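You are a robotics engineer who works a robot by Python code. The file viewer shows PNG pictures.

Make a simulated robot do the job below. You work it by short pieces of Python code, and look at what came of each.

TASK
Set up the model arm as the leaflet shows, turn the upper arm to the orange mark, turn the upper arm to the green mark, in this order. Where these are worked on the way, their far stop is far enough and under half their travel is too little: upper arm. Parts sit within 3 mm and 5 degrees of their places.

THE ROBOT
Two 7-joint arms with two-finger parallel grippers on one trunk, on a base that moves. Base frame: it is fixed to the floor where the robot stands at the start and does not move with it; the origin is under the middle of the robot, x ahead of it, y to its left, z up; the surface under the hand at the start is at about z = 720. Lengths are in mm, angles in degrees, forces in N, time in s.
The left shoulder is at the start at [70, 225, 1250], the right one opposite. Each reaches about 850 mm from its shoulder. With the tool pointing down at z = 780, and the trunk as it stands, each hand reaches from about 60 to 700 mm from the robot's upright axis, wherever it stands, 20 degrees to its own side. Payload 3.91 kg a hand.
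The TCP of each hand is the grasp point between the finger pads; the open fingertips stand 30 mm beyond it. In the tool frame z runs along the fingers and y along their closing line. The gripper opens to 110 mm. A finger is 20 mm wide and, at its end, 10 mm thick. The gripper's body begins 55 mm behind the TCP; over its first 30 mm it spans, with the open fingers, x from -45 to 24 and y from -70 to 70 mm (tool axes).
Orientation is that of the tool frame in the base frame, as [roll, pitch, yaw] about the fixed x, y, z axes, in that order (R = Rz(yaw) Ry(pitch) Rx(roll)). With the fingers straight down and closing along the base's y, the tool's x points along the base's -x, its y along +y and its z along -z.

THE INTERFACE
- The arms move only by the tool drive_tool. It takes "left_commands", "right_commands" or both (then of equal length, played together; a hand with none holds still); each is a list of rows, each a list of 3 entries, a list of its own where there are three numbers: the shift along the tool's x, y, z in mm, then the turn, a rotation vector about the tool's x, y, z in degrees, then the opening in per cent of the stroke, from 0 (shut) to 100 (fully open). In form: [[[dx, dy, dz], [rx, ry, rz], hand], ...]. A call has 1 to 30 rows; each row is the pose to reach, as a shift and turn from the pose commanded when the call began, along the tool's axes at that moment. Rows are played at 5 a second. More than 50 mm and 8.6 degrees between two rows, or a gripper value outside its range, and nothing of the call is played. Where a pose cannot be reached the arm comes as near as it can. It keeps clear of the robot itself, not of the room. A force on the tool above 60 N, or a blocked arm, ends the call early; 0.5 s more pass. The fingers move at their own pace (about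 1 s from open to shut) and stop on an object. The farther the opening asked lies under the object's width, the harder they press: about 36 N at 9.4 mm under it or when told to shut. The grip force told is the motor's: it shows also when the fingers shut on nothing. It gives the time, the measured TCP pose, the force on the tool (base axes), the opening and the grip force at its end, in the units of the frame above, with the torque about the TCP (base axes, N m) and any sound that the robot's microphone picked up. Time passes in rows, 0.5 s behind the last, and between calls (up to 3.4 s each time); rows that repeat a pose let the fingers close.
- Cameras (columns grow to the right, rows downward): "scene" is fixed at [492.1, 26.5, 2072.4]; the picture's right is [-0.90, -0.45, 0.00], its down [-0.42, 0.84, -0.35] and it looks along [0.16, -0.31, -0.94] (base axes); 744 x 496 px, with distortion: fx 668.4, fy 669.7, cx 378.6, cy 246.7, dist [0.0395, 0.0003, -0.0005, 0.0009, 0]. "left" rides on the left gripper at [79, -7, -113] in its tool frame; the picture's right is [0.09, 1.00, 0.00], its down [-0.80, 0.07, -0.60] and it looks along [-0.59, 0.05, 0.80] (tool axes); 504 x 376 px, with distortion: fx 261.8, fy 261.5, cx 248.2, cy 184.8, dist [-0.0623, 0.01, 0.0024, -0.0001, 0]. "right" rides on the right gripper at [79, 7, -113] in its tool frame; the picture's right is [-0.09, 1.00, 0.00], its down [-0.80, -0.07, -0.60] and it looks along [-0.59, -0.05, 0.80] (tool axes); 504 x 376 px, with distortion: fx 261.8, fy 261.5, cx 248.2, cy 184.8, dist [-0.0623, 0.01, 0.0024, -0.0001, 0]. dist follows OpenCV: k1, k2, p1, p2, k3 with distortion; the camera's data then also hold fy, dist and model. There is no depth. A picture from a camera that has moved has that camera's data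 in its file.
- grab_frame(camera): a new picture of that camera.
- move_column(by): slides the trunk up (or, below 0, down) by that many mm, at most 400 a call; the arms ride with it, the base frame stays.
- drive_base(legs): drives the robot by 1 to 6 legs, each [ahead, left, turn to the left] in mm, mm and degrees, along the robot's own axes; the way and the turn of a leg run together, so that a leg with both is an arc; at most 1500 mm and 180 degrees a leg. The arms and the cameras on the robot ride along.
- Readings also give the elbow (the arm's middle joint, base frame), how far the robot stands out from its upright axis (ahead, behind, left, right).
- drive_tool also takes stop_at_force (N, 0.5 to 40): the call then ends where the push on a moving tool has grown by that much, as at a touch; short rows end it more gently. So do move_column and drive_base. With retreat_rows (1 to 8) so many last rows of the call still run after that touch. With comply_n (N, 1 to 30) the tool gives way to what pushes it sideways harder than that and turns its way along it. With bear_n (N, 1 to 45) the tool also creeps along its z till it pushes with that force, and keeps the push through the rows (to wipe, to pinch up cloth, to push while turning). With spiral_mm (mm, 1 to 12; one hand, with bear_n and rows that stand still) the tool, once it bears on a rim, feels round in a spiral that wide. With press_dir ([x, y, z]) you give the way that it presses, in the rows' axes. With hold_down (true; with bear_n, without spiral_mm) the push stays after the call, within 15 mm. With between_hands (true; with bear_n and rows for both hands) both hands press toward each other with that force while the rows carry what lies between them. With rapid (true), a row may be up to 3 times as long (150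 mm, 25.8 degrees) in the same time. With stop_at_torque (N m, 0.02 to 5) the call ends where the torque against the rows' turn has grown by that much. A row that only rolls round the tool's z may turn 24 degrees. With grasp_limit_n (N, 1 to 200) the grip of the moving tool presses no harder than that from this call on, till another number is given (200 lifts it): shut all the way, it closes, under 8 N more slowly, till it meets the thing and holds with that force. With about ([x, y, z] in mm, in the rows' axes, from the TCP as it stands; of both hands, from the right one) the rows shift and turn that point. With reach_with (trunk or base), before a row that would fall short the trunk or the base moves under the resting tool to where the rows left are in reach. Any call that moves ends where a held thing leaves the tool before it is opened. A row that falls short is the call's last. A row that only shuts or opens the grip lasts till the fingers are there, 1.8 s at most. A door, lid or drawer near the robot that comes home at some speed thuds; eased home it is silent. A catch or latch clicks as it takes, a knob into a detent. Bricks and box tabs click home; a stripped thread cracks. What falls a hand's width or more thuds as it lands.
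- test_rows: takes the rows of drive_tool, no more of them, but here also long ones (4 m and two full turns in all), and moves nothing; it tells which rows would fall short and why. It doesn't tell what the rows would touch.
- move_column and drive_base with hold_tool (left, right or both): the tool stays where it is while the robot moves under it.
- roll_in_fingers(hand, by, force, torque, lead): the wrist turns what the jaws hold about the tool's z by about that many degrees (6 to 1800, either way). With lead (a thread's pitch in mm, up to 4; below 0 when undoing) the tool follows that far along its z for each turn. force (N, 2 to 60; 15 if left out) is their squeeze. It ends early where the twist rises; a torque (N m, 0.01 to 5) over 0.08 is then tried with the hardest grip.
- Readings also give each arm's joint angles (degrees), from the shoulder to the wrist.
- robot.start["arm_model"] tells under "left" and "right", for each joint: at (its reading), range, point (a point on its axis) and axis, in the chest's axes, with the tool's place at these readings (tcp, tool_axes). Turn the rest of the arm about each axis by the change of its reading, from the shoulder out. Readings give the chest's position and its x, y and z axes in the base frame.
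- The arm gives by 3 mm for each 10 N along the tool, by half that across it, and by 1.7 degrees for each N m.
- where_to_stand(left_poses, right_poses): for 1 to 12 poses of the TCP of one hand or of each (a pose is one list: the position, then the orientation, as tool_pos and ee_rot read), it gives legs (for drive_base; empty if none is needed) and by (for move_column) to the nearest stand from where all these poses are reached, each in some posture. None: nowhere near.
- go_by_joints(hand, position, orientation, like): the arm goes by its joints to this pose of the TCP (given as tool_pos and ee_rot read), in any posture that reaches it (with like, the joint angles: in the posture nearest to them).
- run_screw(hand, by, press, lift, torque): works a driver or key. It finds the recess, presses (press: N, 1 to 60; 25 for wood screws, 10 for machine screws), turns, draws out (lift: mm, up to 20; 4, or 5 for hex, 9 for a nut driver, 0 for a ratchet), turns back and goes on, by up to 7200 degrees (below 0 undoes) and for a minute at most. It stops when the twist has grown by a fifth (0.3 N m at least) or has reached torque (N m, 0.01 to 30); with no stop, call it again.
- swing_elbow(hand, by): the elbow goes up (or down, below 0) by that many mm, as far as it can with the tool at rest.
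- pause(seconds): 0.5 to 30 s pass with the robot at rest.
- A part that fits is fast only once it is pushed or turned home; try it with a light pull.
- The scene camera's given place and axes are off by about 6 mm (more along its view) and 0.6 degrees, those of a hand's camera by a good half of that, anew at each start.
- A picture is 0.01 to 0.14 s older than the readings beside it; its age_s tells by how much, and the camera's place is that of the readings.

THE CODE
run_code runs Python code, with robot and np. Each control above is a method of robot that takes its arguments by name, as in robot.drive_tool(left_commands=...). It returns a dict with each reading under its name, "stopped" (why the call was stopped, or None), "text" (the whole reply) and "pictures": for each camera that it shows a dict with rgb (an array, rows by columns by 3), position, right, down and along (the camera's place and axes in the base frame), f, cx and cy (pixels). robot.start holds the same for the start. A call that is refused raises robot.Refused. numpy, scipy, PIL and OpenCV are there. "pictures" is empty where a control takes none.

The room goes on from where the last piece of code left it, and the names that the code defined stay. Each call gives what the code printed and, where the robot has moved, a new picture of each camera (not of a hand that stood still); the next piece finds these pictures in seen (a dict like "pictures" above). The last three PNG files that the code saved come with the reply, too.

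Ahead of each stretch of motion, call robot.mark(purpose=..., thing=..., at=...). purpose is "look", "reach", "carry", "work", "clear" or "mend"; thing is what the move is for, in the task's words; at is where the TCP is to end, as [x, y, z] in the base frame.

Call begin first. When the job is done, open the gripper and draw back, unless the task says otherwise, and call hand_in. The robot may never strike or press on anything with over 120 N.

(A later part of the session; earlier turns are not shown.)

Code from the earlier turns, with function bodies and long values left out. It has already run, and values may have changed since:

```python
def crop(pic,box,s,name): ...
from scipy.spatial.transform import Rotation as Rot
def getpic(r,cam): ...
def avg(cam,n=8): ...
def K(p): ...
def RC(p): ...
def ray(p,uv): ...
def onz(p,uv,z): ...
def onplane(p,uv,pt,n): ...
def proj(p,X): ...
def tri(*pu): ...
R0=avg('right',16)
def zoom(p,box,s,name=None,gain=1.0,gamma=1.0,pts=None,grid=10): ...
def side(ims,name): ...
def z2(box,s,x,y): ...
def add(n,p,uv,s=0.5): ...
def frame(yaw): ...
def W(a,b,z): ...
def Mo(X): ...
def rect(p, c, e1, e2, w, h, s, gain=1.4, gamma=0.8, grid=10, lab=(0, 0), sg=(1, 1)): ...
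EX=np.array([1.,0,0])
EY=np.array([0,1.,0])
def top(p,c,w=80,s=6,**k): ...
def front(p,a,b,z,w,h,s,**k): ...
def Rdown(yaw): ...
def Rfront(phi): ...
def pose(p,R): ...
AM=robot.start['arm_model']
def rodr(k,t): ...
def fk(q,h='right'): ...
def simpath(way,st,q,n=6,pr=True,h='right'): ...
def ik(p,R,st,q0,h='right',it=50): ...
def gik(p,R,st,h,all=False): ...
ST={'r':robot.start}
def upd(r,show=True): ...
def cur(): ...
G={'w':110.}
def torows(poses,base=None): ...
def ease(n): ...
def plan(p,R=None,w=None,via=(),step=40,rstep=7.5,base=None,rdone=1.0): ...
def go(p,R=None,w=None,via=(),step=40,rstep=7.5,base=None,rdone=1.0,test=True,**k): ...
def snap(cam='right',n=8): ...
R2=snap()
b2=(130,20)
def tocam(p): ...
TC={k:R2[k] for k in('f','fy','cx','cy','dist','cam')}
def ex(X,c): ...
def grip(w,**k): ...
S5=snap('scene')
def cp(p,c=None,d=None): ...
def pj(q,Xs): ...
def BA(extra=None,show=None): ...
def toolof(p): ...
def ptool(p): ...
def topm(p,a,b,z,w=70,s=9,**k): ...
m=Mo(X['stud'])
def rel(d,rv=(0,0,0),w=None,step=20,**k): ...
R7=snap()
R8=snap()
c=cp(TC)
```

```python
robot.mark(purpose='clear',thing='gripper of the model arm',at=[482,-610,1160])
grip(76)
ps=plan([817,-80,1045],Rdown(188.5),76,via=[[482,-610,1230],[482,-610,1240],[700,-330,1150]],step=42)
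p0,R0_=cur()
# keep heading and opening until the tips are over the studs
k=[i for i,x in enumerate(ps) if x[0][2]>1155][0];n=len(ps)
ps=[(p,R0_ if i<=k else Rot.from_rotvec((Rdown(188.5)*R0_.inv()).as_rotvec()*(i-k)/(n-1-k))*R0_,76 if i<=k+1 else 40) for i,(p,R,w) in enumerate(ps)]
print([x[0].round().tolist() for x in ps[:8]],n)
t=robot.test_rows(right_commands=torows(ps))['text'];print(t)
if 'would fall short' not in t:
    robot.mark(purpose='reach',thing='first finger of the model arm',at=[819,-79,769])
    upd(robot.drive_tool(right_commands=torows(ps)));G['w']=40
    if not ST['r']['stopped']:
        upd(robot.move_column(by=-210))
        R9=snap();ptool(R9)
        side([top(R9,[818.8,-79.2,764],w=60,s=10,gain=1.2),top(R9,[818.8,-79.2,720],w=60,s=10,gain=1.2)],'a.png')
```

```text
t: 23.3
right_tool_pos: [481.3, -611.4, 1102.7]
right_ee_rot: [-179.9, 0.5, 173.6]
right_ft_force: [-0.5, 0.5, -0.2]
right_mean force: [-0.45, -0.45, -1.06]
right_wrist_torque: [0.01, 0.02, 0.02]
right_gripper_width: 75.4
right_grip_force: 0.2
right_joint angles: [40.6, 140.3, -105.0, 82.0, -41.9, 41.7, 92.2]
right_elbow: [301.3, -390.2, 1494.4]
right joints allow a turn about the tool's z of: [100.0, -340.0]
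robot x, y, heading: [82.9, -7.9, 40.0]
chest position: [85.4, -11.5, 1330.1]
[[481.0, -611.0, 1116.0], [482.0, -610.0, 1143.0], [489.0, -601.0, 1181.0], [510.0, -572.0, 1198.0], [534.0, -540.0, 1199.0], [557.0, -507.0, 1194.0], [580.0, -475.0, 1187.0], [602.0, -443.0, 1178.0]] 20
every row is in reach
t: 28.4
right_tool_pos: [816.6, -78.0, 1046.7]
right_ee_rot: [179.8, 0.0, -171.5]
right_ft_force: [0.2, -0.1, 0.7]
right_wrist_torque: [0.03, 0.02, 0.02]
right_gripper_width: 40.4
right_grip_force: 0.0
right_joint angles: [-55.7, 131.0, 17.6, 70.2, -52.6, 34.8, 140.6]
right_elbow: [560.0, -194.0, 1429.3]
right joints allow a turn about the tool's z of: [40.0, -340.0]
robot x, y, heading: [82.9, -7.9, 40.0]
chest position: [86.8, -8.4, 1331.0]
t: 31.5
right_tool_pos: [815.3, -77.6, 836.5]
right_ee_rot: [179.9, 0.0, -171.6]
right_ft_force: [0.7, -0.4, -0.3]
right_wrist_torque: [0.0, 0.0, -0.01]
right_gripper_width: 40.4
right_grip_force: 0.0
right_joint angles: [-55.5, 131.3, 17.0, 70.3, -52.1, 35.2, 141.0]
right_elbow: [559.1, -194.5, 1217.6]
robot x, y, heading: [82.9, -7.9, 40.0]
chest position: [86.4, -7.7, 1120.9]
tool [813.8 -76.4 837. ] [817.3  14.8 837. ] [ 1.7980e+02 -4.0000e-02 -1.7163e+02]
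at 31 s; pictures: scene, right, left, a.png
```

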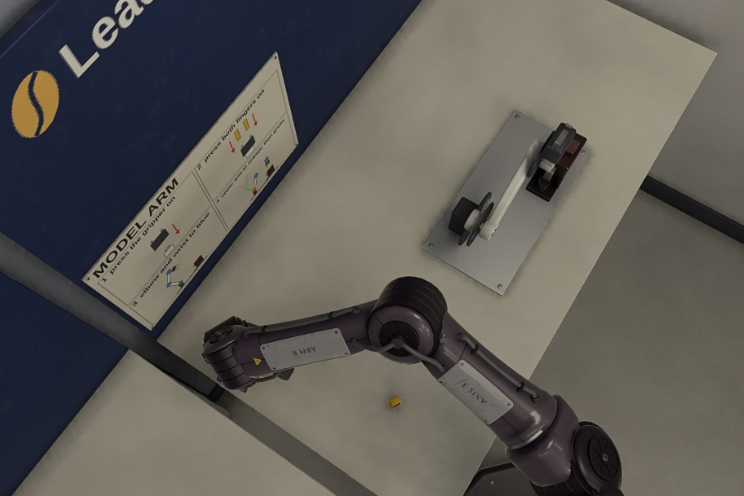

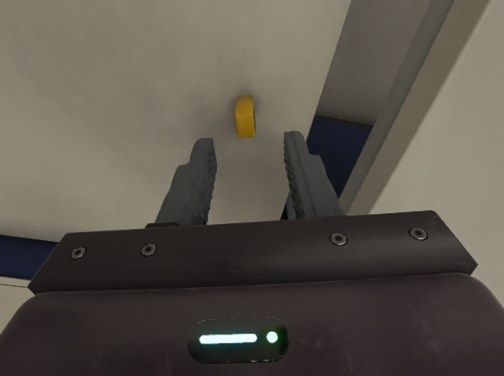

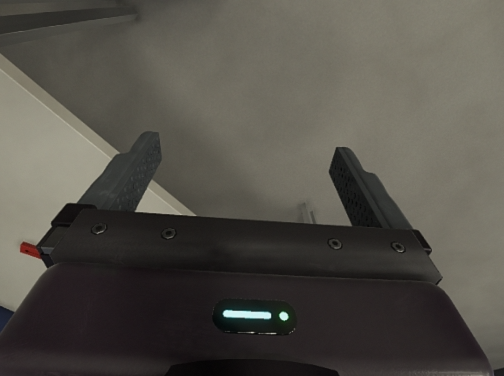

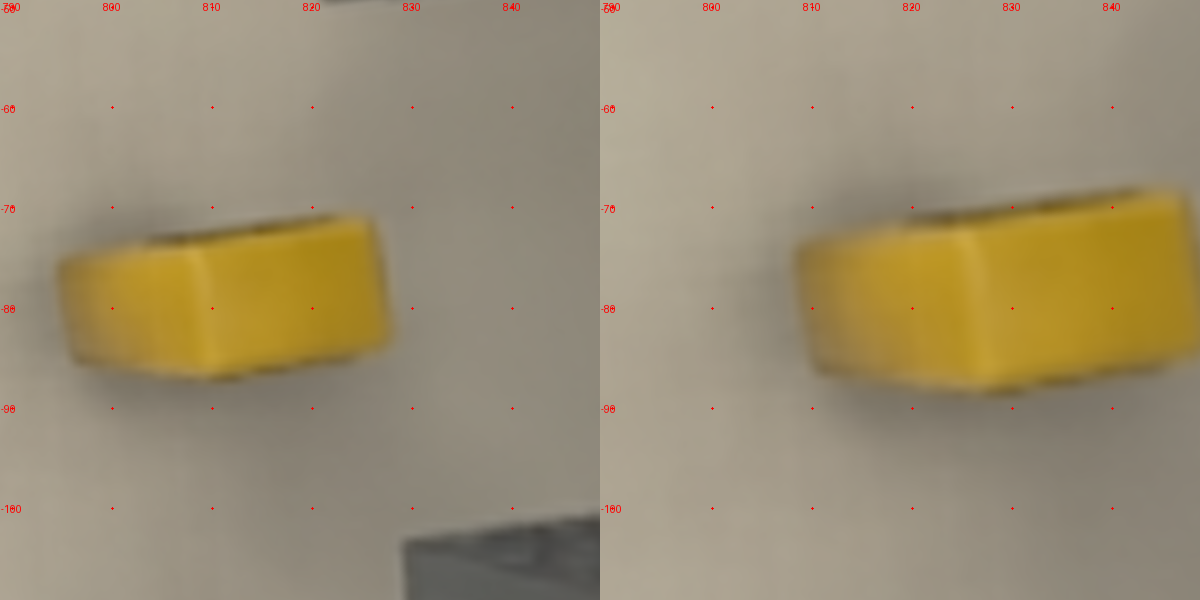

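```python
go([818,-78.7,771],Rdown(189.3),34,via=[[818,-78.7,810]],base=toolof(R9),step=20)
R10=snap();ptool(R10)
grip(0)
R11=snap();ptool(R11)
side([zoom(R10,(205,105,295,200),8,gain=1.4),zoom(R11,(205,105,295,200),8,gain=1.4)],'a.png')
def intool(p):
    q=dict(TC);q['rgb']=p['rgb'];q['rgbf']=p['rgbf'];return q
def topt(p,z,w=60,s=9,c=(0,0),**k): return rect(intool(p),[c[0],c[1],z],-EY,-EX,w,w,s,lab=(c[1],c[0]),sg=(-1,-1),**k)
side([topt(R11,6),topt(R11,50)],'b.png')
```

```text
t: 33.7
right_tool_pos: [818.7, -79.4, 768.9]
right_ee_rot: [-179.6, -0.4, -170.6]
right_ft_force: [0.2, 0.0, -0.4]
right_wrist_torque: [0.01, -0.01, 0.0]
right_gripper_width: 33.3
right_grip_force: 0.1
right_joint angles: [-66.4, 133.9, 15.8, 66.1, -40.7, 35.3, 145.9]
right_elbow: [572.5, -172.5, 1187.6]
right joints allow a turn about the tool's z of: [20.0, -340.0]
robot x, y, heading: [82.9, -7.9, 40.0]
chest position: [86.6, -7.6, 1120.4]
tool [818.  -77.6 768.9] [821.6  14.1 768.9] [-179.63   -0.34 -170.54]
t: 34.5
right_tool_pos: [819.8, -79.2, 768.9]
right_ee_rot: [-179.8, 0.1, -170.5]
right_ft_force: [0.0, -0.3, 0.5]
right_mean force: [-0.53, -0.07, 0.38]
right_wrist_torque: [0.01, -0.03, 0.01]
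right_gripper_width: 13.0
right_grip_force: 35.9
right_joint angles: [-66.0, 133.5, 15.8, 66.5, -40.6, 34.7, 145.9]
right_elbow: [570.0, -169.7, 1189.9]
right joints allow a turn about the tool's z of: [20.0, -340.0]
robot x, y, heading: [82.9, -7.9, 40.0]
chest position: [86.5, -7.6, 1120.5]
tool [819.6 -77.8 769.8] [823.2  14.  769.8] [-1.7981e+02  1.0000e-01 -1.7054e+02]
at 35 s; pictures: scene, right, a.png, b.png
```

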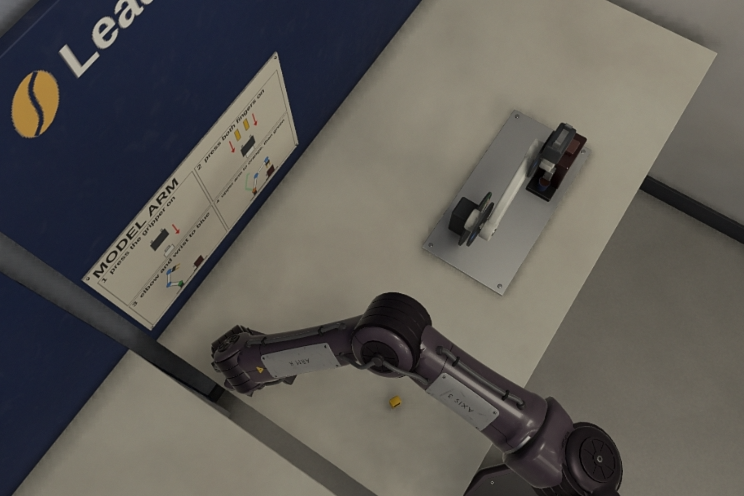

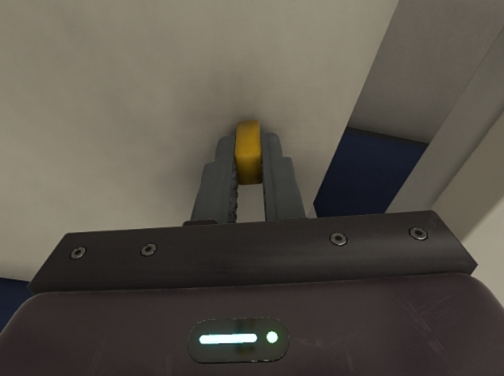

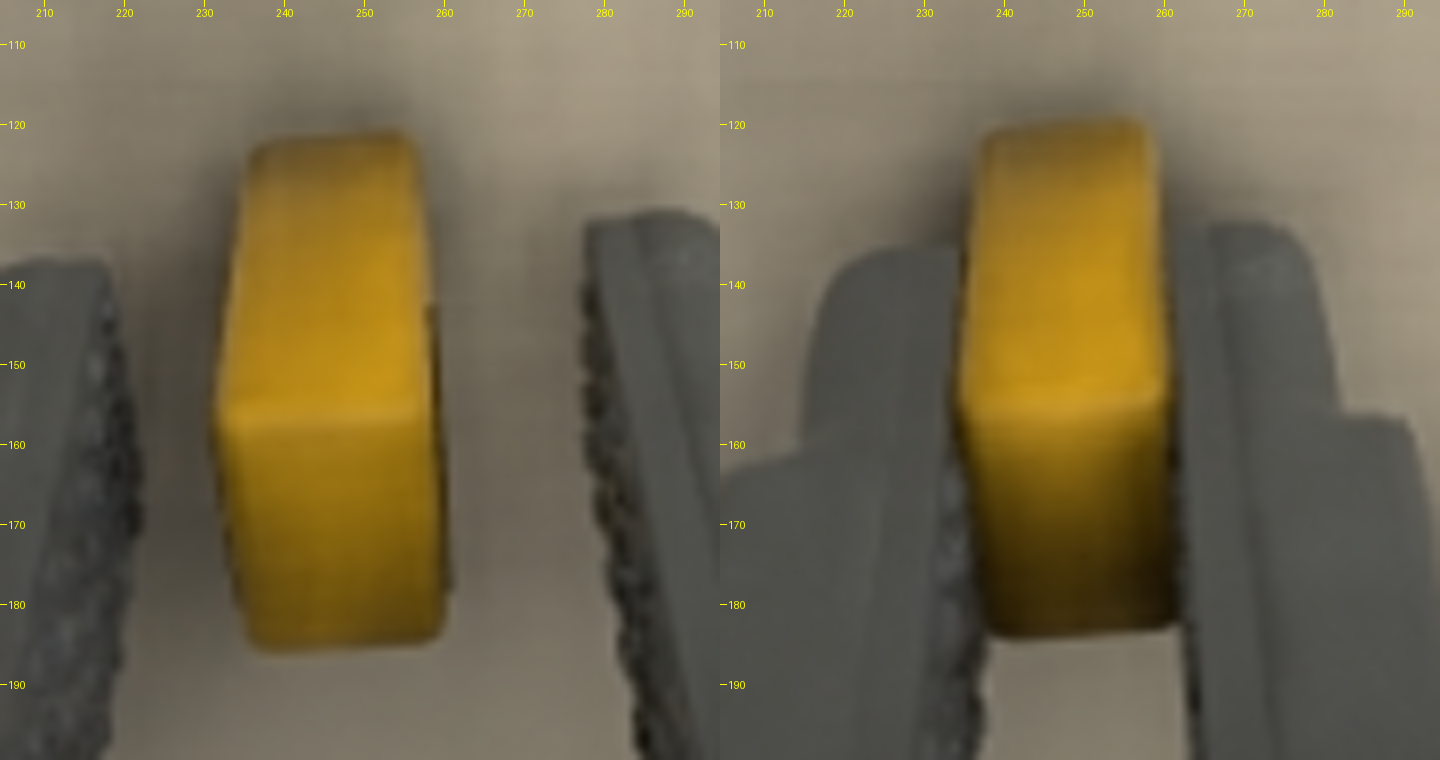

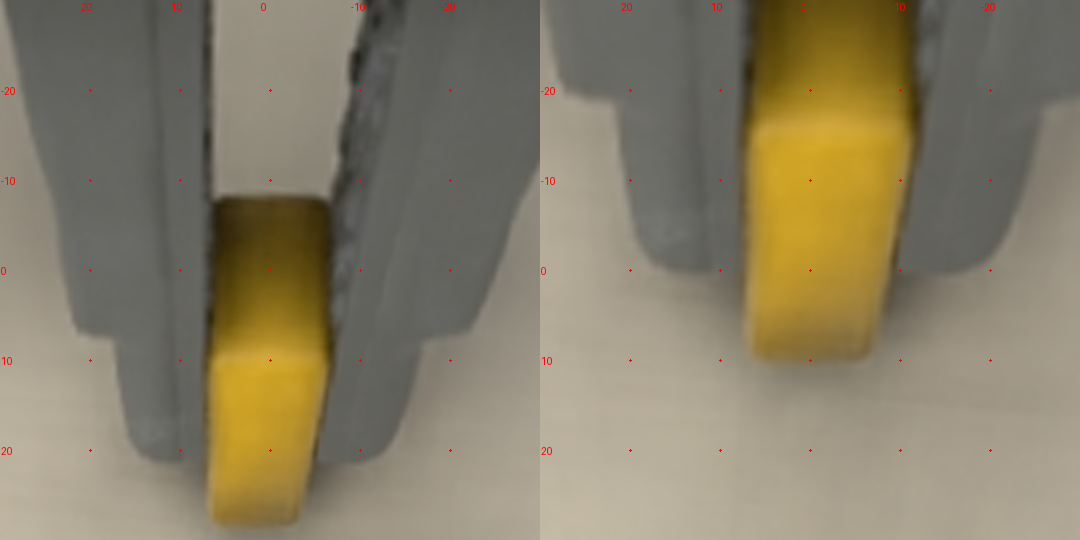

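```python
robot.mark(purpose='carry',thing='first finger of the model arm',at=W(547,-569.2,1152).round(1).tolist())
upd(robot.move_column(by=250),False)
go(W(547,-570.5,1202),Rdown(173.6),via=[[740,-230,1200],[580,-480,1225]])
R12=snap();ptool(R12)
side([topm(R12,546,-555,1112,w=80,gain=1.3),topm(R12,546,-555,1102,w=80,gain=1.3)],'a.png')
side([topt(R12,6),topt(R12,50)],'b.png')
```

```text
t: 42.6
right_tool_pos: [479.9, -631.3, 1205.0]
right_ee_rot: [-179.8, -0.3, 173.8]
right_ft_force: [-0.9, 0.9, -0.9]
right_wrist_torque: [-0.02, 0.01, -0.01]
right_gripper_width: 13.0
right_grip_force: 35.6
right_joint angles: [36.2, 141.6, -100.7, 75.1, -49.4, 49.9, 84.9]
right_elbow: [308.9, -381.1, 1549.3]
right joints allow a turn about the tool's z of: [100.0, -340.0]
robot x, y, heading: [82.9, -7.9, 40.0]
chest position: [84.9, -11.4, 1369.5]
tool [ 479.3 -629.1 1204.9] [ 546.5 -571.7 1204.9] [-179.98   -0.18  173.72]
at 43 s; pictures: scene, right, left, a.png, b.png
```

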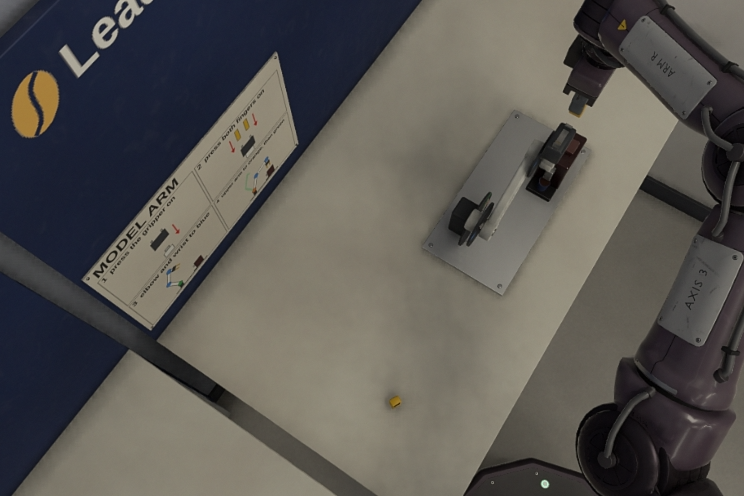

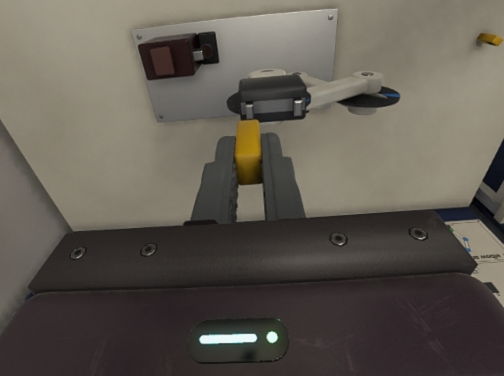

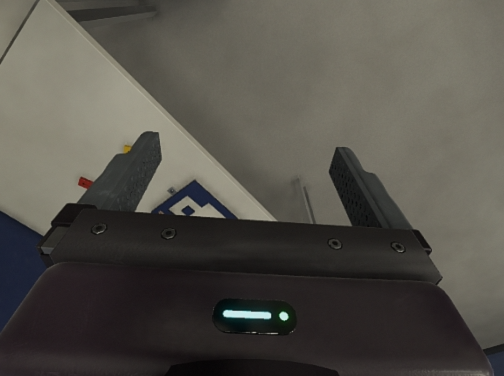

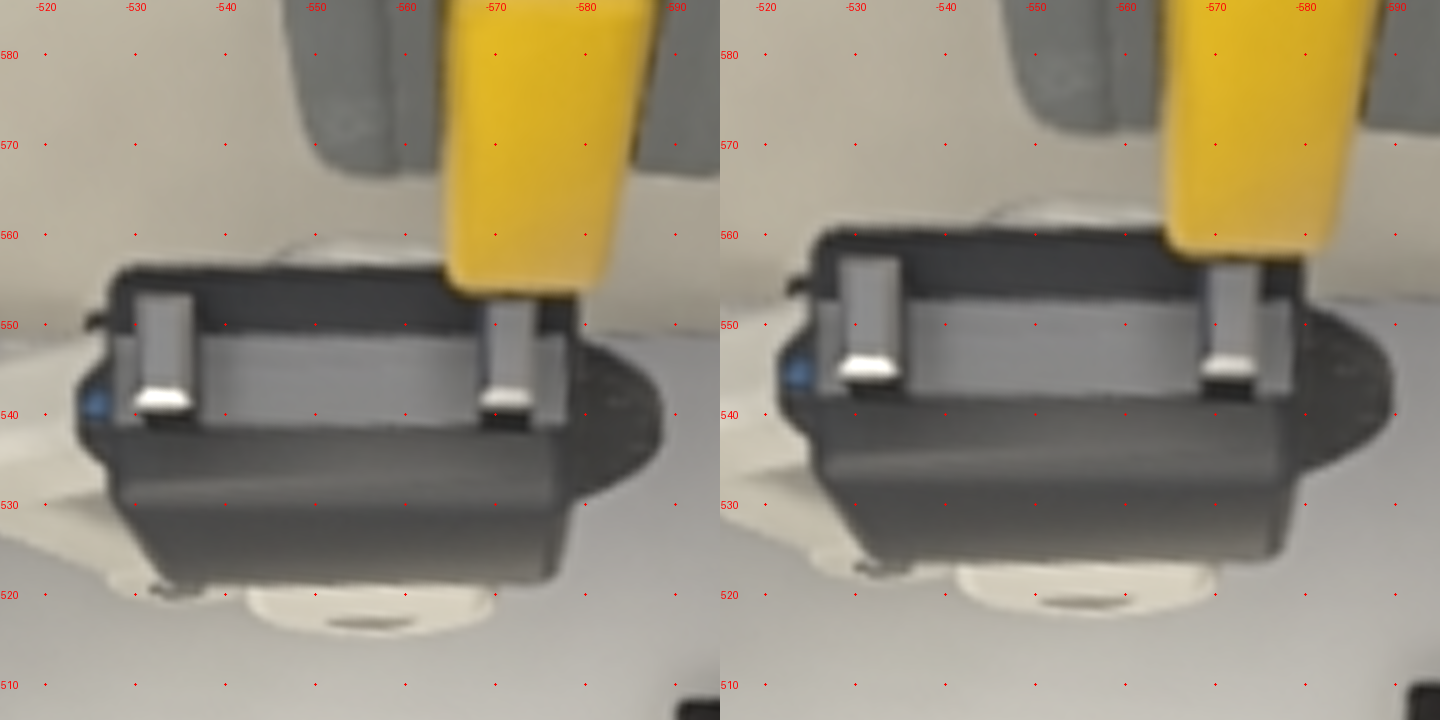

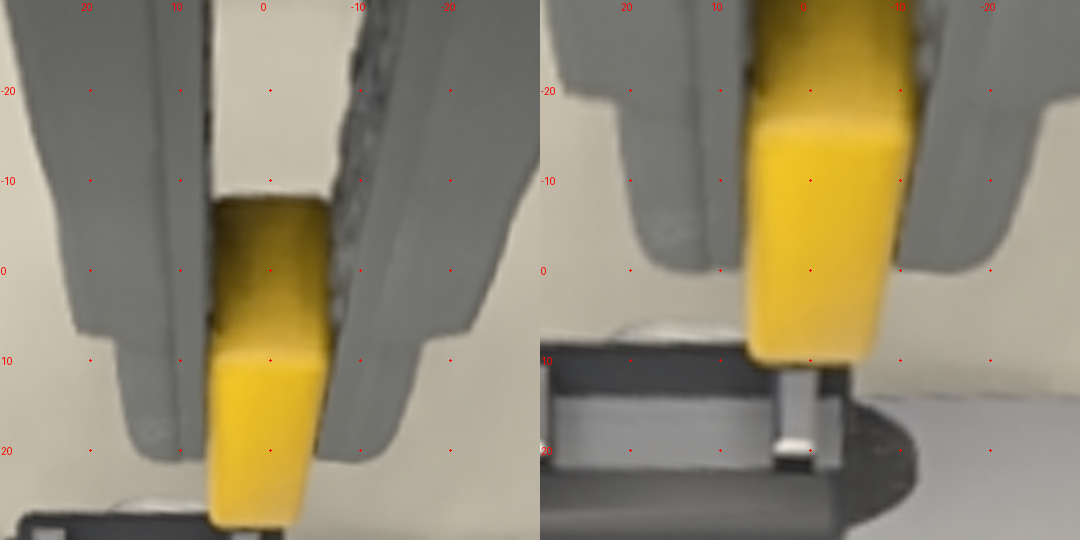

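```python
t,R=toolof(R12)
d=R.inv().apply(W(547.3,-571.3,1116)-t)-np.array([.9,-.1,49.5]);print(d)
rel(d,step=13)
R13=snap();ptool(R13);t,R=toolof(R13);print('foot',Mo(t+R.apply([.9,-.1,49.5])))
side([topm(R13,546,-555,1112,w=80,gain=1.3),topm(R13,546,-555,1102,w=80,gain=1.3)],'a.png')
```

```text
[-2.01632172  0.5370099  39.35762781]
t: 44.0
right_tool_pos: [482.8, -628.6, 1165.0]
right_ee_rot: [-179.8, -0.3, 173.7]
right_ft_force: [-0.3, -0.1, -0.1]
right_wrist_torque: [-0.04, -0.01, -0.01]
right_gripper_width: 13.0
right_grip_force: 35.8
right_joint angles: [40.7, 139.1, -103.3, 75.8, -47.8, 45.1, 86.5]
right_elbow: [306.8, -390.8, 1529.0]
right joints allow a turn about the tool's z of: [100.0, -340.0]
robot x, y, heading: [82.9, -7.9, 40.0]
chest position: [84.8, -11.4, 1369.5]
tool [ 481.4 -627.3 1166. ] [ 548.3 -569.7 1166. ] [-179.85   -0.2   173.61]
foot [ 547.26405518 -569.9348182  1116.54812258]
at 44 s; pictures: scene, right, a.png
```

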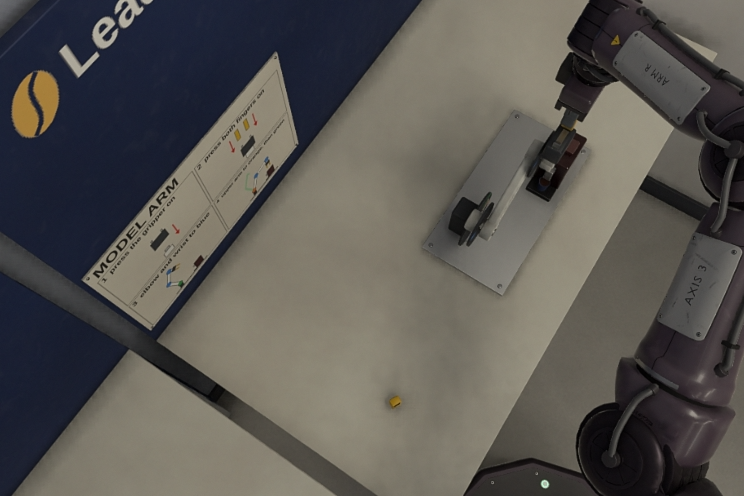

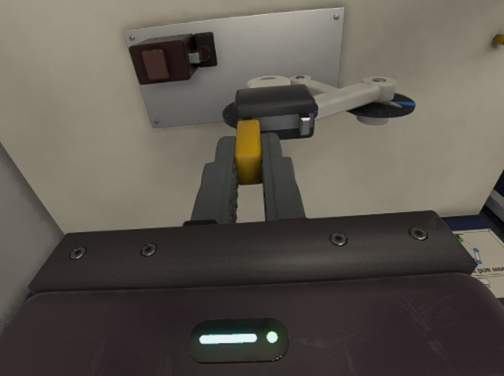

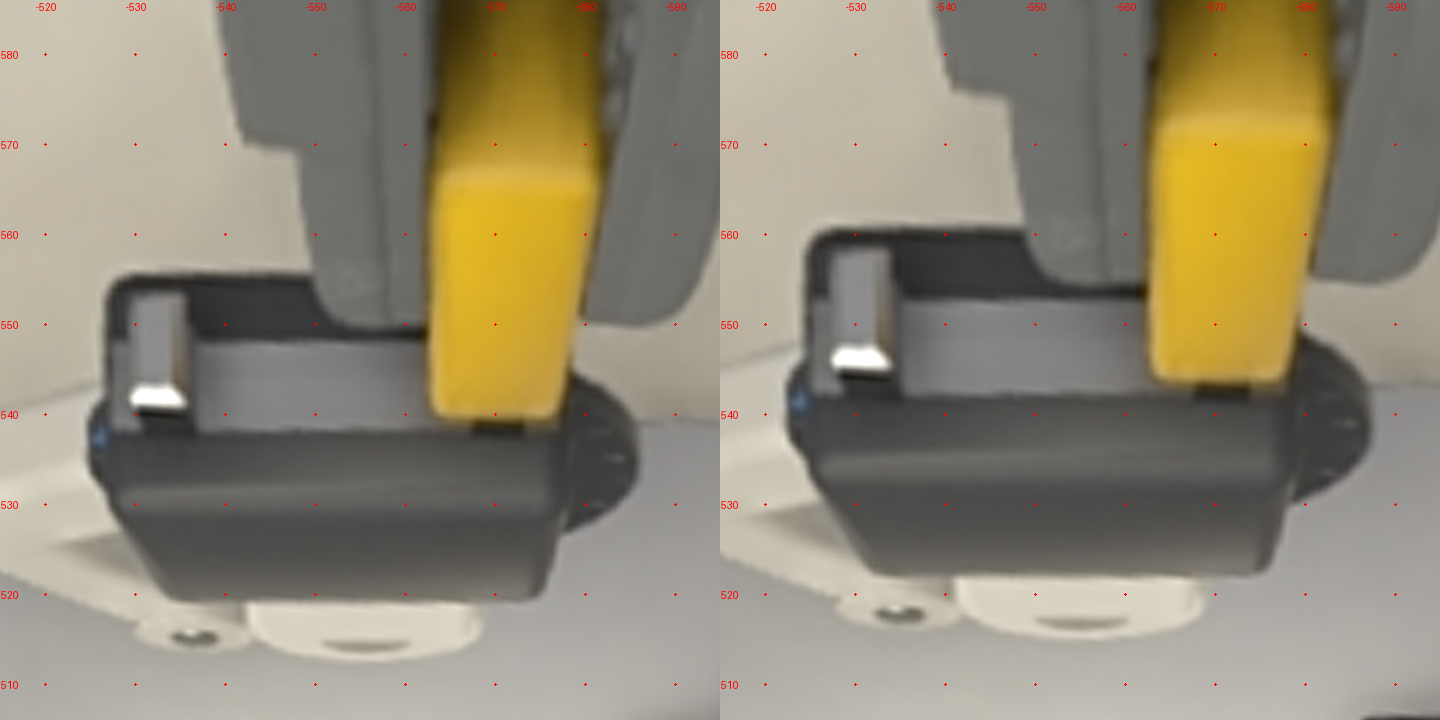

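```python
robot.mark(purpose='work',thing='press the first finger on',at=[482,-629,1151])
upd(robot.drive_tool(right_commands=[[[-.1,-.6,z],[0,0,0],0] for z in np.arange(2,19,1.5).tolist()],stop_at_force=7))
R14=snap();ptool(R14);t,R=toolof(R14);print('foot',Mo(t+R.apply([.9,-.1,49.5])))
side([topm(R14,546,-555,1102,w=80,gain=1.3)],'a.png')
```

```text
t: 46.5
right_tool_pos: [479.3, -629.8, 1155.1]
right_ee_rot: [-179.8, -0.3, 173.7]
right_ft_force: [-2.9, -0.3, 1.3]
right_wrist_torque: [0.04, 0.0, 0.01]
right_gripper_width: 13.0
right_grip_force: 35.9
right_joint angles: [40.7, 138.2, -105.1, 75.9, -45.1, 45.1, 88.0]
right_elbow: [312.2, -393.5, 1523.9]
right joints allow a turn about the tool's z of: [100.0, -340.0]
robot x, y, heading: [82.9, -7.9, 40.0]
chest position: [83.2, -10.0, 1370.8]
heard: snap
stopped in row 10 (right hand): the force on the tool changed by as much as was asked; the commanded pose now lies on the row's line, as far along as the tool got
tool [ 479. -628. 1155.] [ 546.  -570.7 1155. ] [ 1.8000e+02 -1.7000e-01  1.7358e+02]
foot [ 544.97341681 -570.80320206 1105.46927777]
at 47 s; pictures: scene, right, a.png
```

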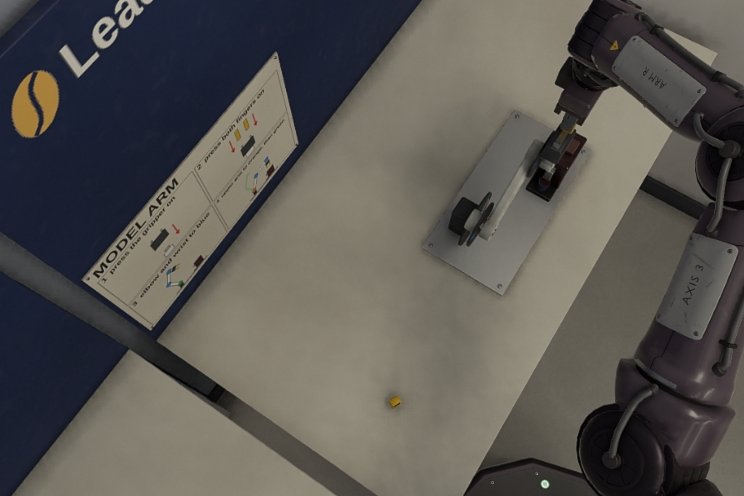

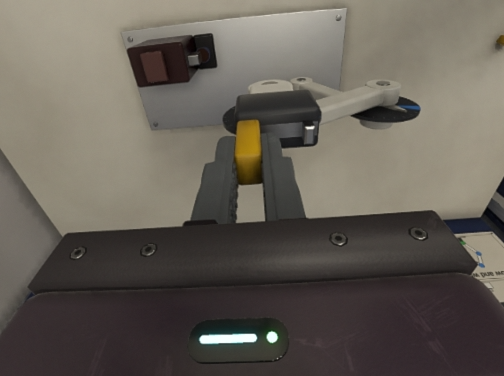

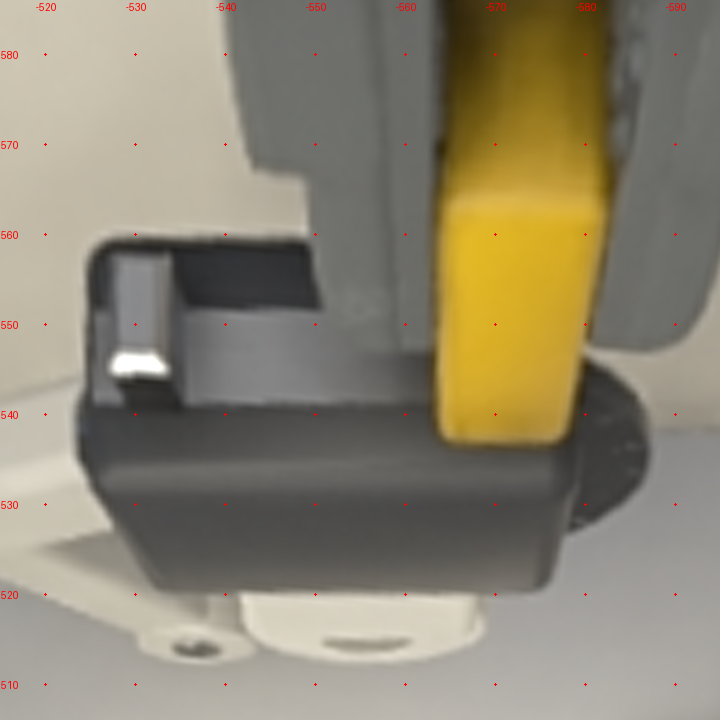

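```python
upd(robot.drive_tool(right_commands=[[[.3,0,z],[0,0,0],0] for z in (1.2,2.4,2.4,2.4)]))
R15=snap();ptool(R15)
fz=ST['r']['right_mean force'][2];up=(max(fz,0)+4)*.38
upd(robot.drive_tool(right_commands=[[[0,0,-up*z],[0,0,0],0] for z in (.35,.7,1,1,1)]))
R16=snap();ptool(R16)
side([zoom(p,(220,75,330,155),4.5,gain=1.4) for p in (R14,R15,R16)],'a.png')
```

```text
t: 47.4
right_tool_pos: [479.2, -629.6, 1155.1]
right_ee_rot: [-179.7, -0.2, 173.7]
right_ft_force: [-1.9, -1.6, 5.9]
right_mean force: [-1.25, -1.07, 5.66]
right_wrist_torque: [0.03, 0.02, 0.01]
right_gripper_width: 13.0
right_grip_force: 35.9
right_joint angles: [40.8, 138.3, -105.1, 76.0, -45.1, 44.9, 88.1]
right_elbow: [311.4, -394.0, 1527.2]
right joints allow a turn about the tool's z of: [100.0, -340.0]
robot x, y, heading: [82.9, -7.9, 40.0]
chest position: [83.3, -9.8, 1370.9]
tool [ 478.9 -627.9 1155. ] [ 545.9 -570.6 1155. ] [-1.7990e+02 -1.1000e-01  1.7357e+02]
t: 48.5
right_tool_pos: [479.3, -629.5, 1155.1]
right_ee_rot: [-179.7, -0.3, 173.7]
right_ft_force: [-2.1, -0.6, -1.1]
right_mean force: [-2.65, -0.66, -2.23]
right_wrist_torque: [-0.02, -0.02, -0.01]
right_gripper_width: 13.0
right_grip_force: 35.4
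right_joint angles: [40.6, 138.6, -104.8, 76.4, -45.2, 44.7, 88.1]
right_elbow: [308.9, -392.0, 1527.4]
right joints allow a turn about the tool's z of: [100.0, -340.0]
robot x, y, heading: [82.8, -7.9, 40.0]
chest position: [84.5, -11.7, 1369.6]
tool [ 479.  -627.8 1155. ] [ 546.  -570.5 1155. ] [-1.7991e+02 -1.6000e-01  1.7359e+02]
at 49 s; pictures: scene, a.png
```

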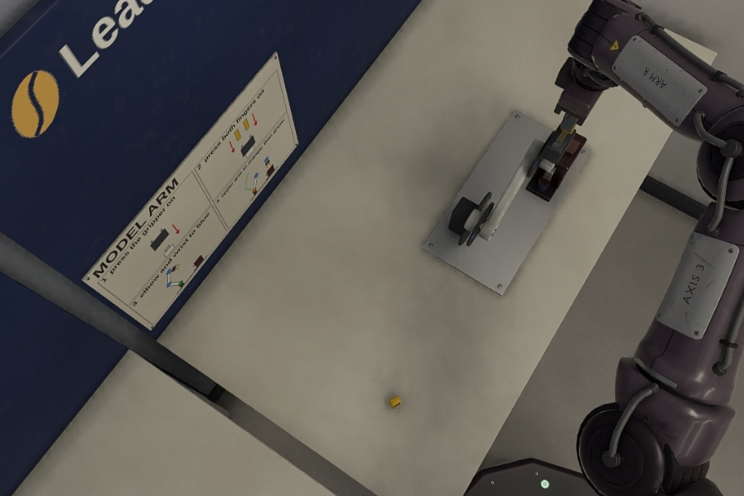

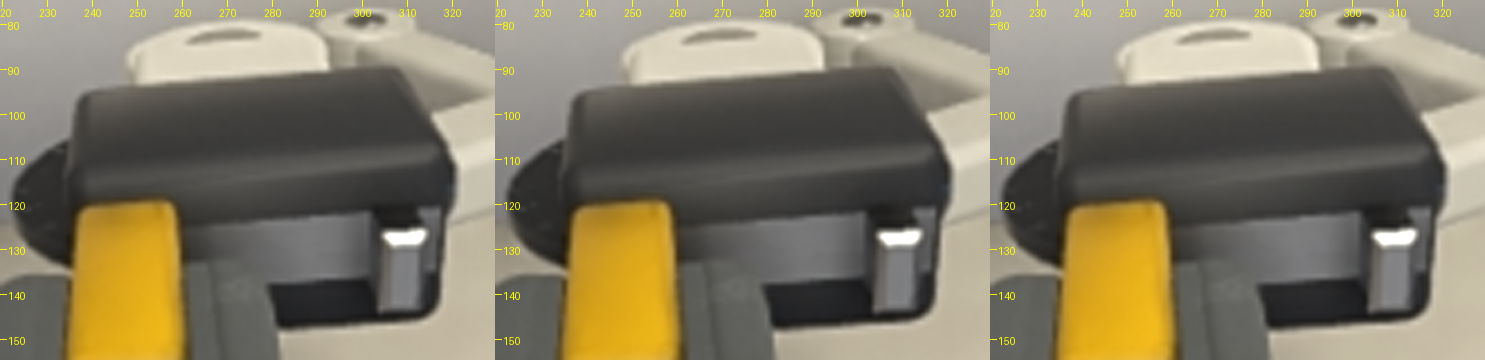

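```python
robot.mark(purpose='clear',thing='first finger of the model arm',at=[480,-629,1200])
grip(32)
p0,R0_=cur();Re=Rdown(238)
ps=plan([552.5,-148,1036],Re,32,via=[p0+[0,0,110],p0+[0,0,120],[560,-300,1200]],step=36)
k=[i for i,x in enumerate(ps) if x[0][2]>1188][0];n=len(ps)
ps=[(p,R0_ if i<=k else Rot.from_rotvec((Re*R0_.inv()).as_rotvec()*(i-k)/(n-1-k))*R0_,32) for i,(p,R,w) in enumerate(ps)]
print([x[0].round().tolist() for x in ps[:8]],n)
print(ik([552,-147,770],Re,(84,-9,40,1170),AM['right']['at'])[:2])
t=robot.test_rows(right_commands=torows(ps))['text'];print(t)
if 'would fall short' not in t:
    robot.mark(purpose='reach',thing='second finger of the model arm',at=[553,-147,770])
    upd(robot.drive_tool(right_commands=torows(ps)));G['w']=32
    if not ST['r']['stopped']:
        upd(robot.move_column(by=-200))
        R17=snap();ptool(R17)
        side([top(R17,[552.7,-146.7,764],w=60,s=10,gain=1.2),top(R17,[552.7,-146.7,720],w=60,s=10,gain=1.2)],'a.png')
```

```text
t: 49.7
right_tool_pos: [480.1, -628.6, 1156.8]
right_ee_rot: [-179.8, -0.3, 173.7]
right_ft_force: [1.0, 0.4, -0.4]
right_mean force: [-0.7, -0.26, -1.0]
right_wrist_torque: [-0.01, 0.0, 0.01]
right_gripper_width: 32.1
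right_grip_force: 0.1
right_joint angles: [40.5, 138.6, -104.8, 76.3, -45.3, 44.9, 88.0]
right_elbow: [309.1, -392.3, 1529.0]
right joints allow a turn about the tool's z of: [100.0, -340.0]
robot x, y, heading: [82.9, -7.9, 40.0]
chest position: [85.0, -11.2, 1369.7]
[[480.0, -629.0, 1169.0], [480.0, -628.0, 1192.0], [483.0, -616.0, 1225.0], [490.0, -585.0, 1239.0], [497.0, -551.0, 1239.0], [505.0, -517.0, 1233.0], [511.0, -483.0, 1224.0], [518.0, -449.0, 1213.0]] 19
(array([  3.24841481, 100.75763596, -42.35225441, 122.67823932,
       -50.95720197, -10.13384012,  96.62919354]), np.float64(0.00017856508895074534))
right hand would fall short: row 9, 10, 11, 12, 13, 14, 15, 16, 17, 18, 19 (row 9: joint 2, 5 at its end (1 is at the shoulder); short by 11.0 mm and 1.0 degrees; another posture of the arm reaches the last pose; with reach_with the robot looks for a place from which the rows are in reach)
at 50 s; pictures: scene, right
```

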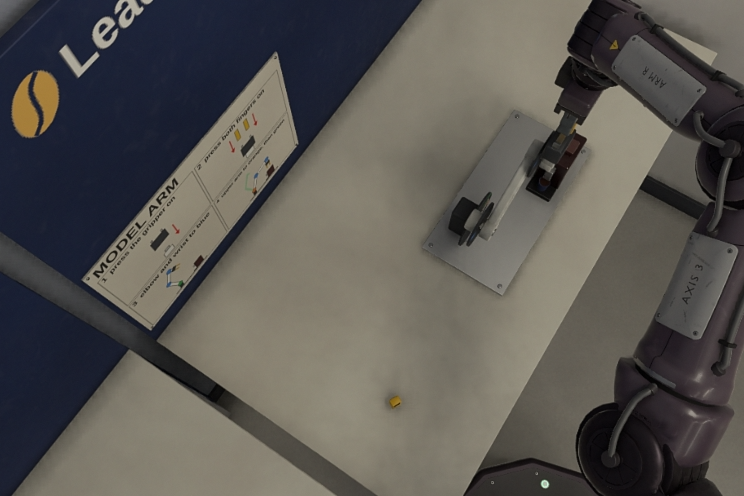

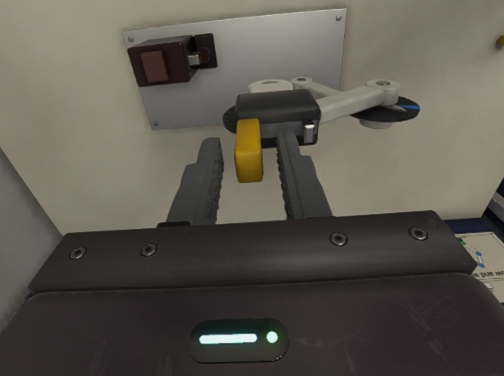

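```python
ok=False
for v in ([640,-400,1130],[700,-400,1130],[760,-400,1120],[820,-400,1120]):
    ps=plan([552.5,-148,1036],Re,32,via=[p0+[0,0,110],p0+[0,0,120],v],step=36)
    k=[i for i,x in enumerate(ps) if x[0][2]>1188][0];n=len(ps)
    ps=[(p,R0_ if i<=k else Rot.from_rotvec((Re*R0_.inv()).as_rotvec()*(i-k)/(n-1-k))*R0_,32) for i,(p,R,w) in enumerate(ps)]
    t=robot.test_rows(right_commands=torows(ps))['text'];print(v,t)
    if 'would fall short' not in t: ok=True;break
print([x[0].round().tolist() for x in ps],n)
if ok:
    robot.mark(purpose='reach',thing='second finger of the model arm',at=[553,-147,770])
    upd(robot.drive_tool(right_commands=torows(ps)));G['w']=32
    if not ST['r']['stopped'] and ST['r']['right_elbow'][2]>1340:
        upd(robot.move_column(by=-200))
        R17=snap();ptool(R17)
        side([top(R17,[552.7,-146.7,764],w=60,s=10,gain=1.2),top(R17,[552.7,-146.7,720],w=60,s=10,gain=1.2)],'a.png')
```

```text
[640, -400, 1130] every row is in reach
[[480.0, -629.0, 1169.0], [481.0, -628.0, 1192.0], [487.0, -618.0, 1225.0], [503.0, -589.0, 1231.0], [518.0, -558.0, 1222.0], [530.0, -527.0, 1209.0], [542.0, -497.0, 1195.0], [551.0, -466.0, 1180.0], [560.0, -435.0, 1165.0], [566.0, -404.0, 1149.0], [572.0, -373.0, 1134.0], [575.0, -341.0, 1119.0], [577.0, -309.0, 1104.0], [576.0, -277.0, 1089.0], [574.0, -244.0, 1075.0], [569.0, -212.0, 1061.0], [562.0, -180.0, 1048.0], [556.0, -159.0, 1040.0], [552.0, -148.0, 1036.0]] 19
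t: 54.6
right_tool_pos: [552.5, -147.9, 1037.6]
right_ee_rot: [180.0, 0.3, -122.0]
right_ft_force: [0.0, 0.4, -1.0]
right_wrist_torque: [0.03, 0.02, 0.02]
right_gripper_width: 32.1
right_grip_force: 0.0
right_joint angles: [33.7, 106.9, -58.9, 130.3, -62.3, -4.2, 98.8]
right_elbow: [447.3, -379.3, 1435.7]
right joints allow a turn about the tool's z of: [70.0, -270.0]
robot x, y, heading: [82.9, -7.9, 40.0]
chest position: [84.9, -9.3, 1370.5]
t: 57.6
right_tool_pos: [554.6, -148.2, 836.3]
right_ee_rot: [180.0, 0.3, -122.2]
right_ft_force: [-0.1, 0.0, 0.1]
right_wrist_torque: [0.01, 0.02, -0.01]
right_gripper_width: 32.1
right_grip_force: 0.1
right_joint angles: [33.8, 106.8, -58.9, 130.1, -62.4, -4.1, 98.7]
right_elbow: [448.2, -383.2, 1234.0]
robot x, y, heading: [82.9, -7.9, 40.0]
chest position: [84.3, -9.1, 1169.2]
tool [ 554.  -148.1  838. ] [567.1 -85.5 838. ] [ 179.96    0.27 -122.15]
at 58 s; pictures: scene, right, left, a.png
```

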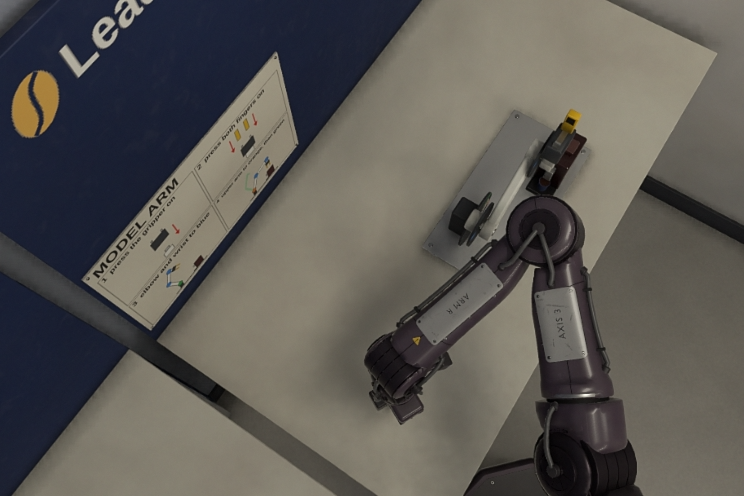

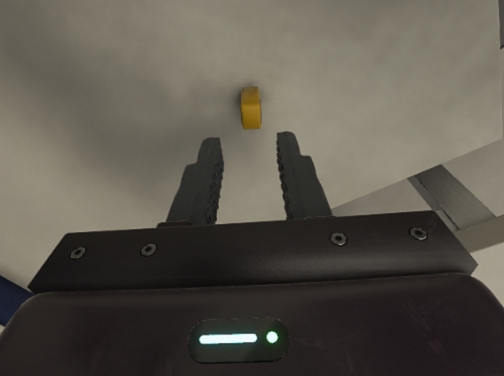

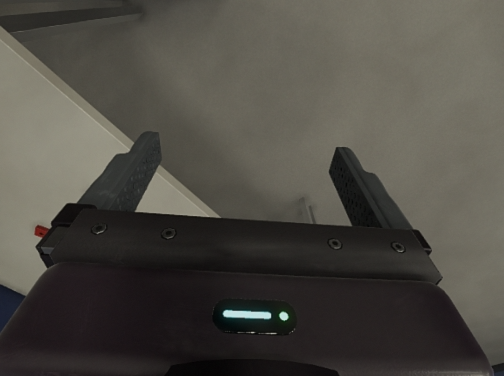

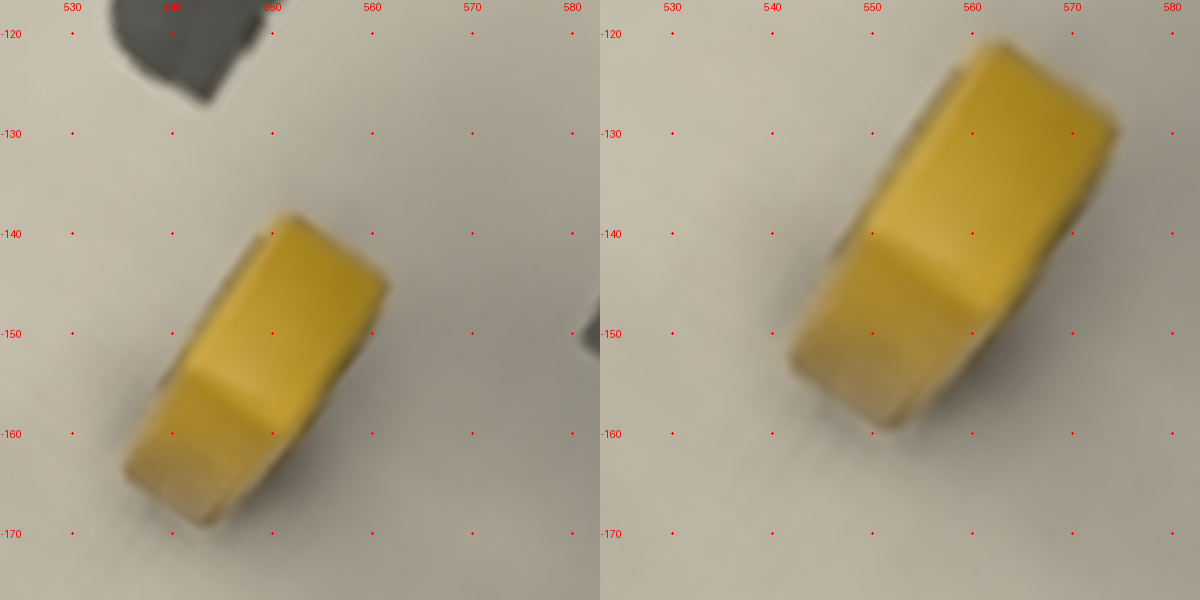

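```python
go([551.3,-149.1,772],Rdown(236.5),32,via=[[551.3,-149.1,810]],base=toolof(R17),step=20)
grip(0)
R18=snap();ptool(R18)
side([topt(R18,6.5),topt(R18,50.5)],'b.png')
```

```text
t: 59.1
right_tool_pos: [550.0, -149.3, 770.5]
right_ee_rot: [-179.9, -0.3, -123.6]
right_ft_force: [-0.4, -0.6, 0.2]
right_wrist_torque: [0.01, 0.03, 0.01]
right_gripper_width: 32.1
right_grip_force: 0.1
right_joint angles: [28.3, 98.8, -64.5, 123.4, -55.4, -12.1, 96.6]
right_elbow: [470.6, -370.4, 1198.5]
right joints allow a turn about the tool's z of: [70.0, -270.0]
robot x, y, heading: [82.9, -7.9, 40.0]
chest position: [84.6, -9.0, 1169.2]
t: 59.9
right_tool_pos: [550.2, -149.7, 771.0]
right_ee_rot: [-179.9, -0.4, -123.6]
right_ft_force: [-0.5, -0.2, 1.0]
right_mean force: [-0.08, -0.03, 0.11]
right_wrist_torque: [0.01, -0.06, 0.0]
right_gripper_width: 12.9
right_grip_force: 36.4
right_joint angles: [28.3, 98.8, -64.4, 123.4, -55.5, -12.0, 96.6]
right_elbow: [469.8, -372.0, 1197.5]
right joints allow a turn about the tool's z of: [70.0, -270.0]
robot x, y, heading: [82.9, -7.9, 40.0]
chest position: [84.5, -9.1, 1169.2]
tool [ 550.9 -148.1  772.9] [564.  -85.8 772.9] [-179.97   -0.4  -123.69]
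at 60 s; pictures: scene, right, b.png
```

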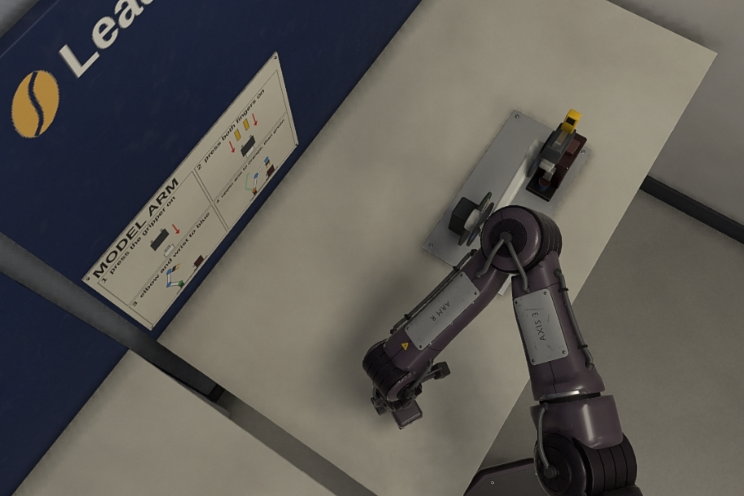

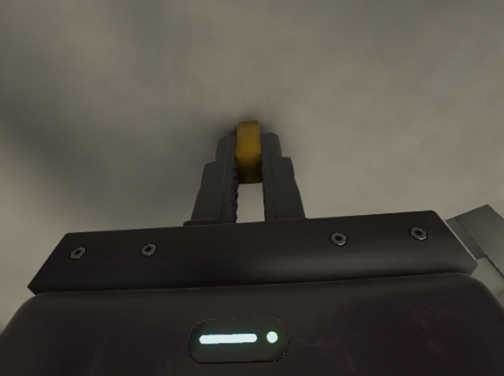

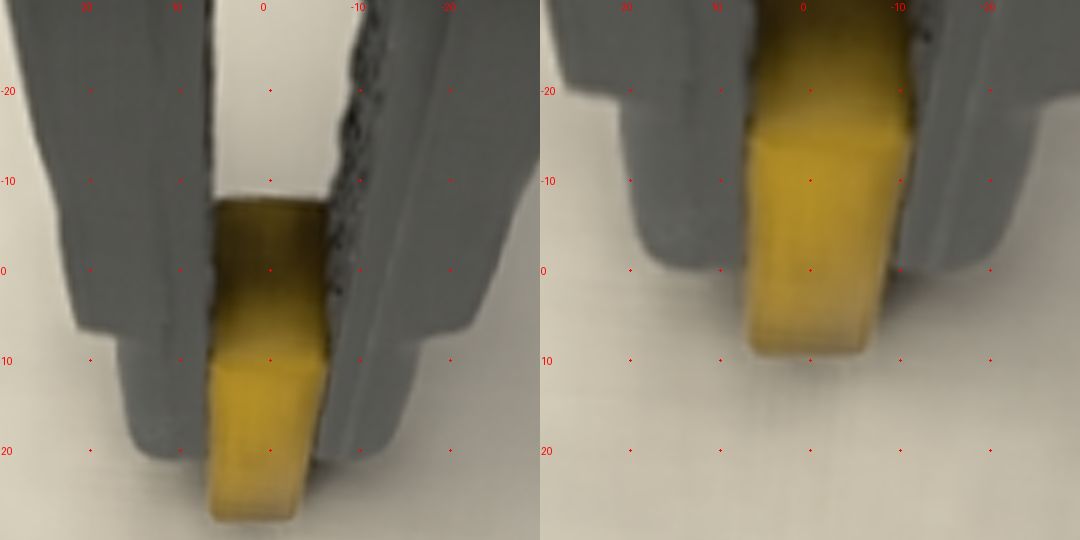

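```python
robot.mark(purpose='carry',thing='second finger of the model arm',at=W(547,-532.5,1156).round(1).tolist())
upd(robot.move_column(by=200),False)
go(W(547,-533.5,1197),Rdown(173.6),via=[[620,-300,1110],[560,-480,1215]])
R19=snap();ptool(R19)
side([topm(R19,546,-550,1113,w=80,gain=1.3),topm(R19,546,-550,1103,w=80,gain=1.3)],'a.png')
side([topt(R19,7.5),topt(R19,51.5)],'b.png')
```

```text
t: 66.7
right_tool_pos: [486.1, -592.0, 1194.4]
right_ee_rot: [179.7, -0.3, 173.8]
right_ft_force: [-0.9, 0.9, 0.1]
right_wrist_torque: [-0.01, 0.02, 0.0]
right_gripper_width: 12.9
right_grip_force: 36.0
right_joint angles: [41.5, 144.9, -95.0, 83.0, -57.0, 42.1, 85.3]
right_elbow: [281.9, -382.3, 1542.4]
right joints allow a turn about the tool's z of: [100.0, -340.0]
robot x, y, heading: [82.9, -7.9, 40.0]
chest position: [84.6, -11.0, 1369.3]
tool [ 484.8 -590.8 1193.9] [ 547.7 -533.1 1193.9] [179.7   -0.31 173.7 ]
at 67 s; pictures: scene, right, left, a.png, b.png
```

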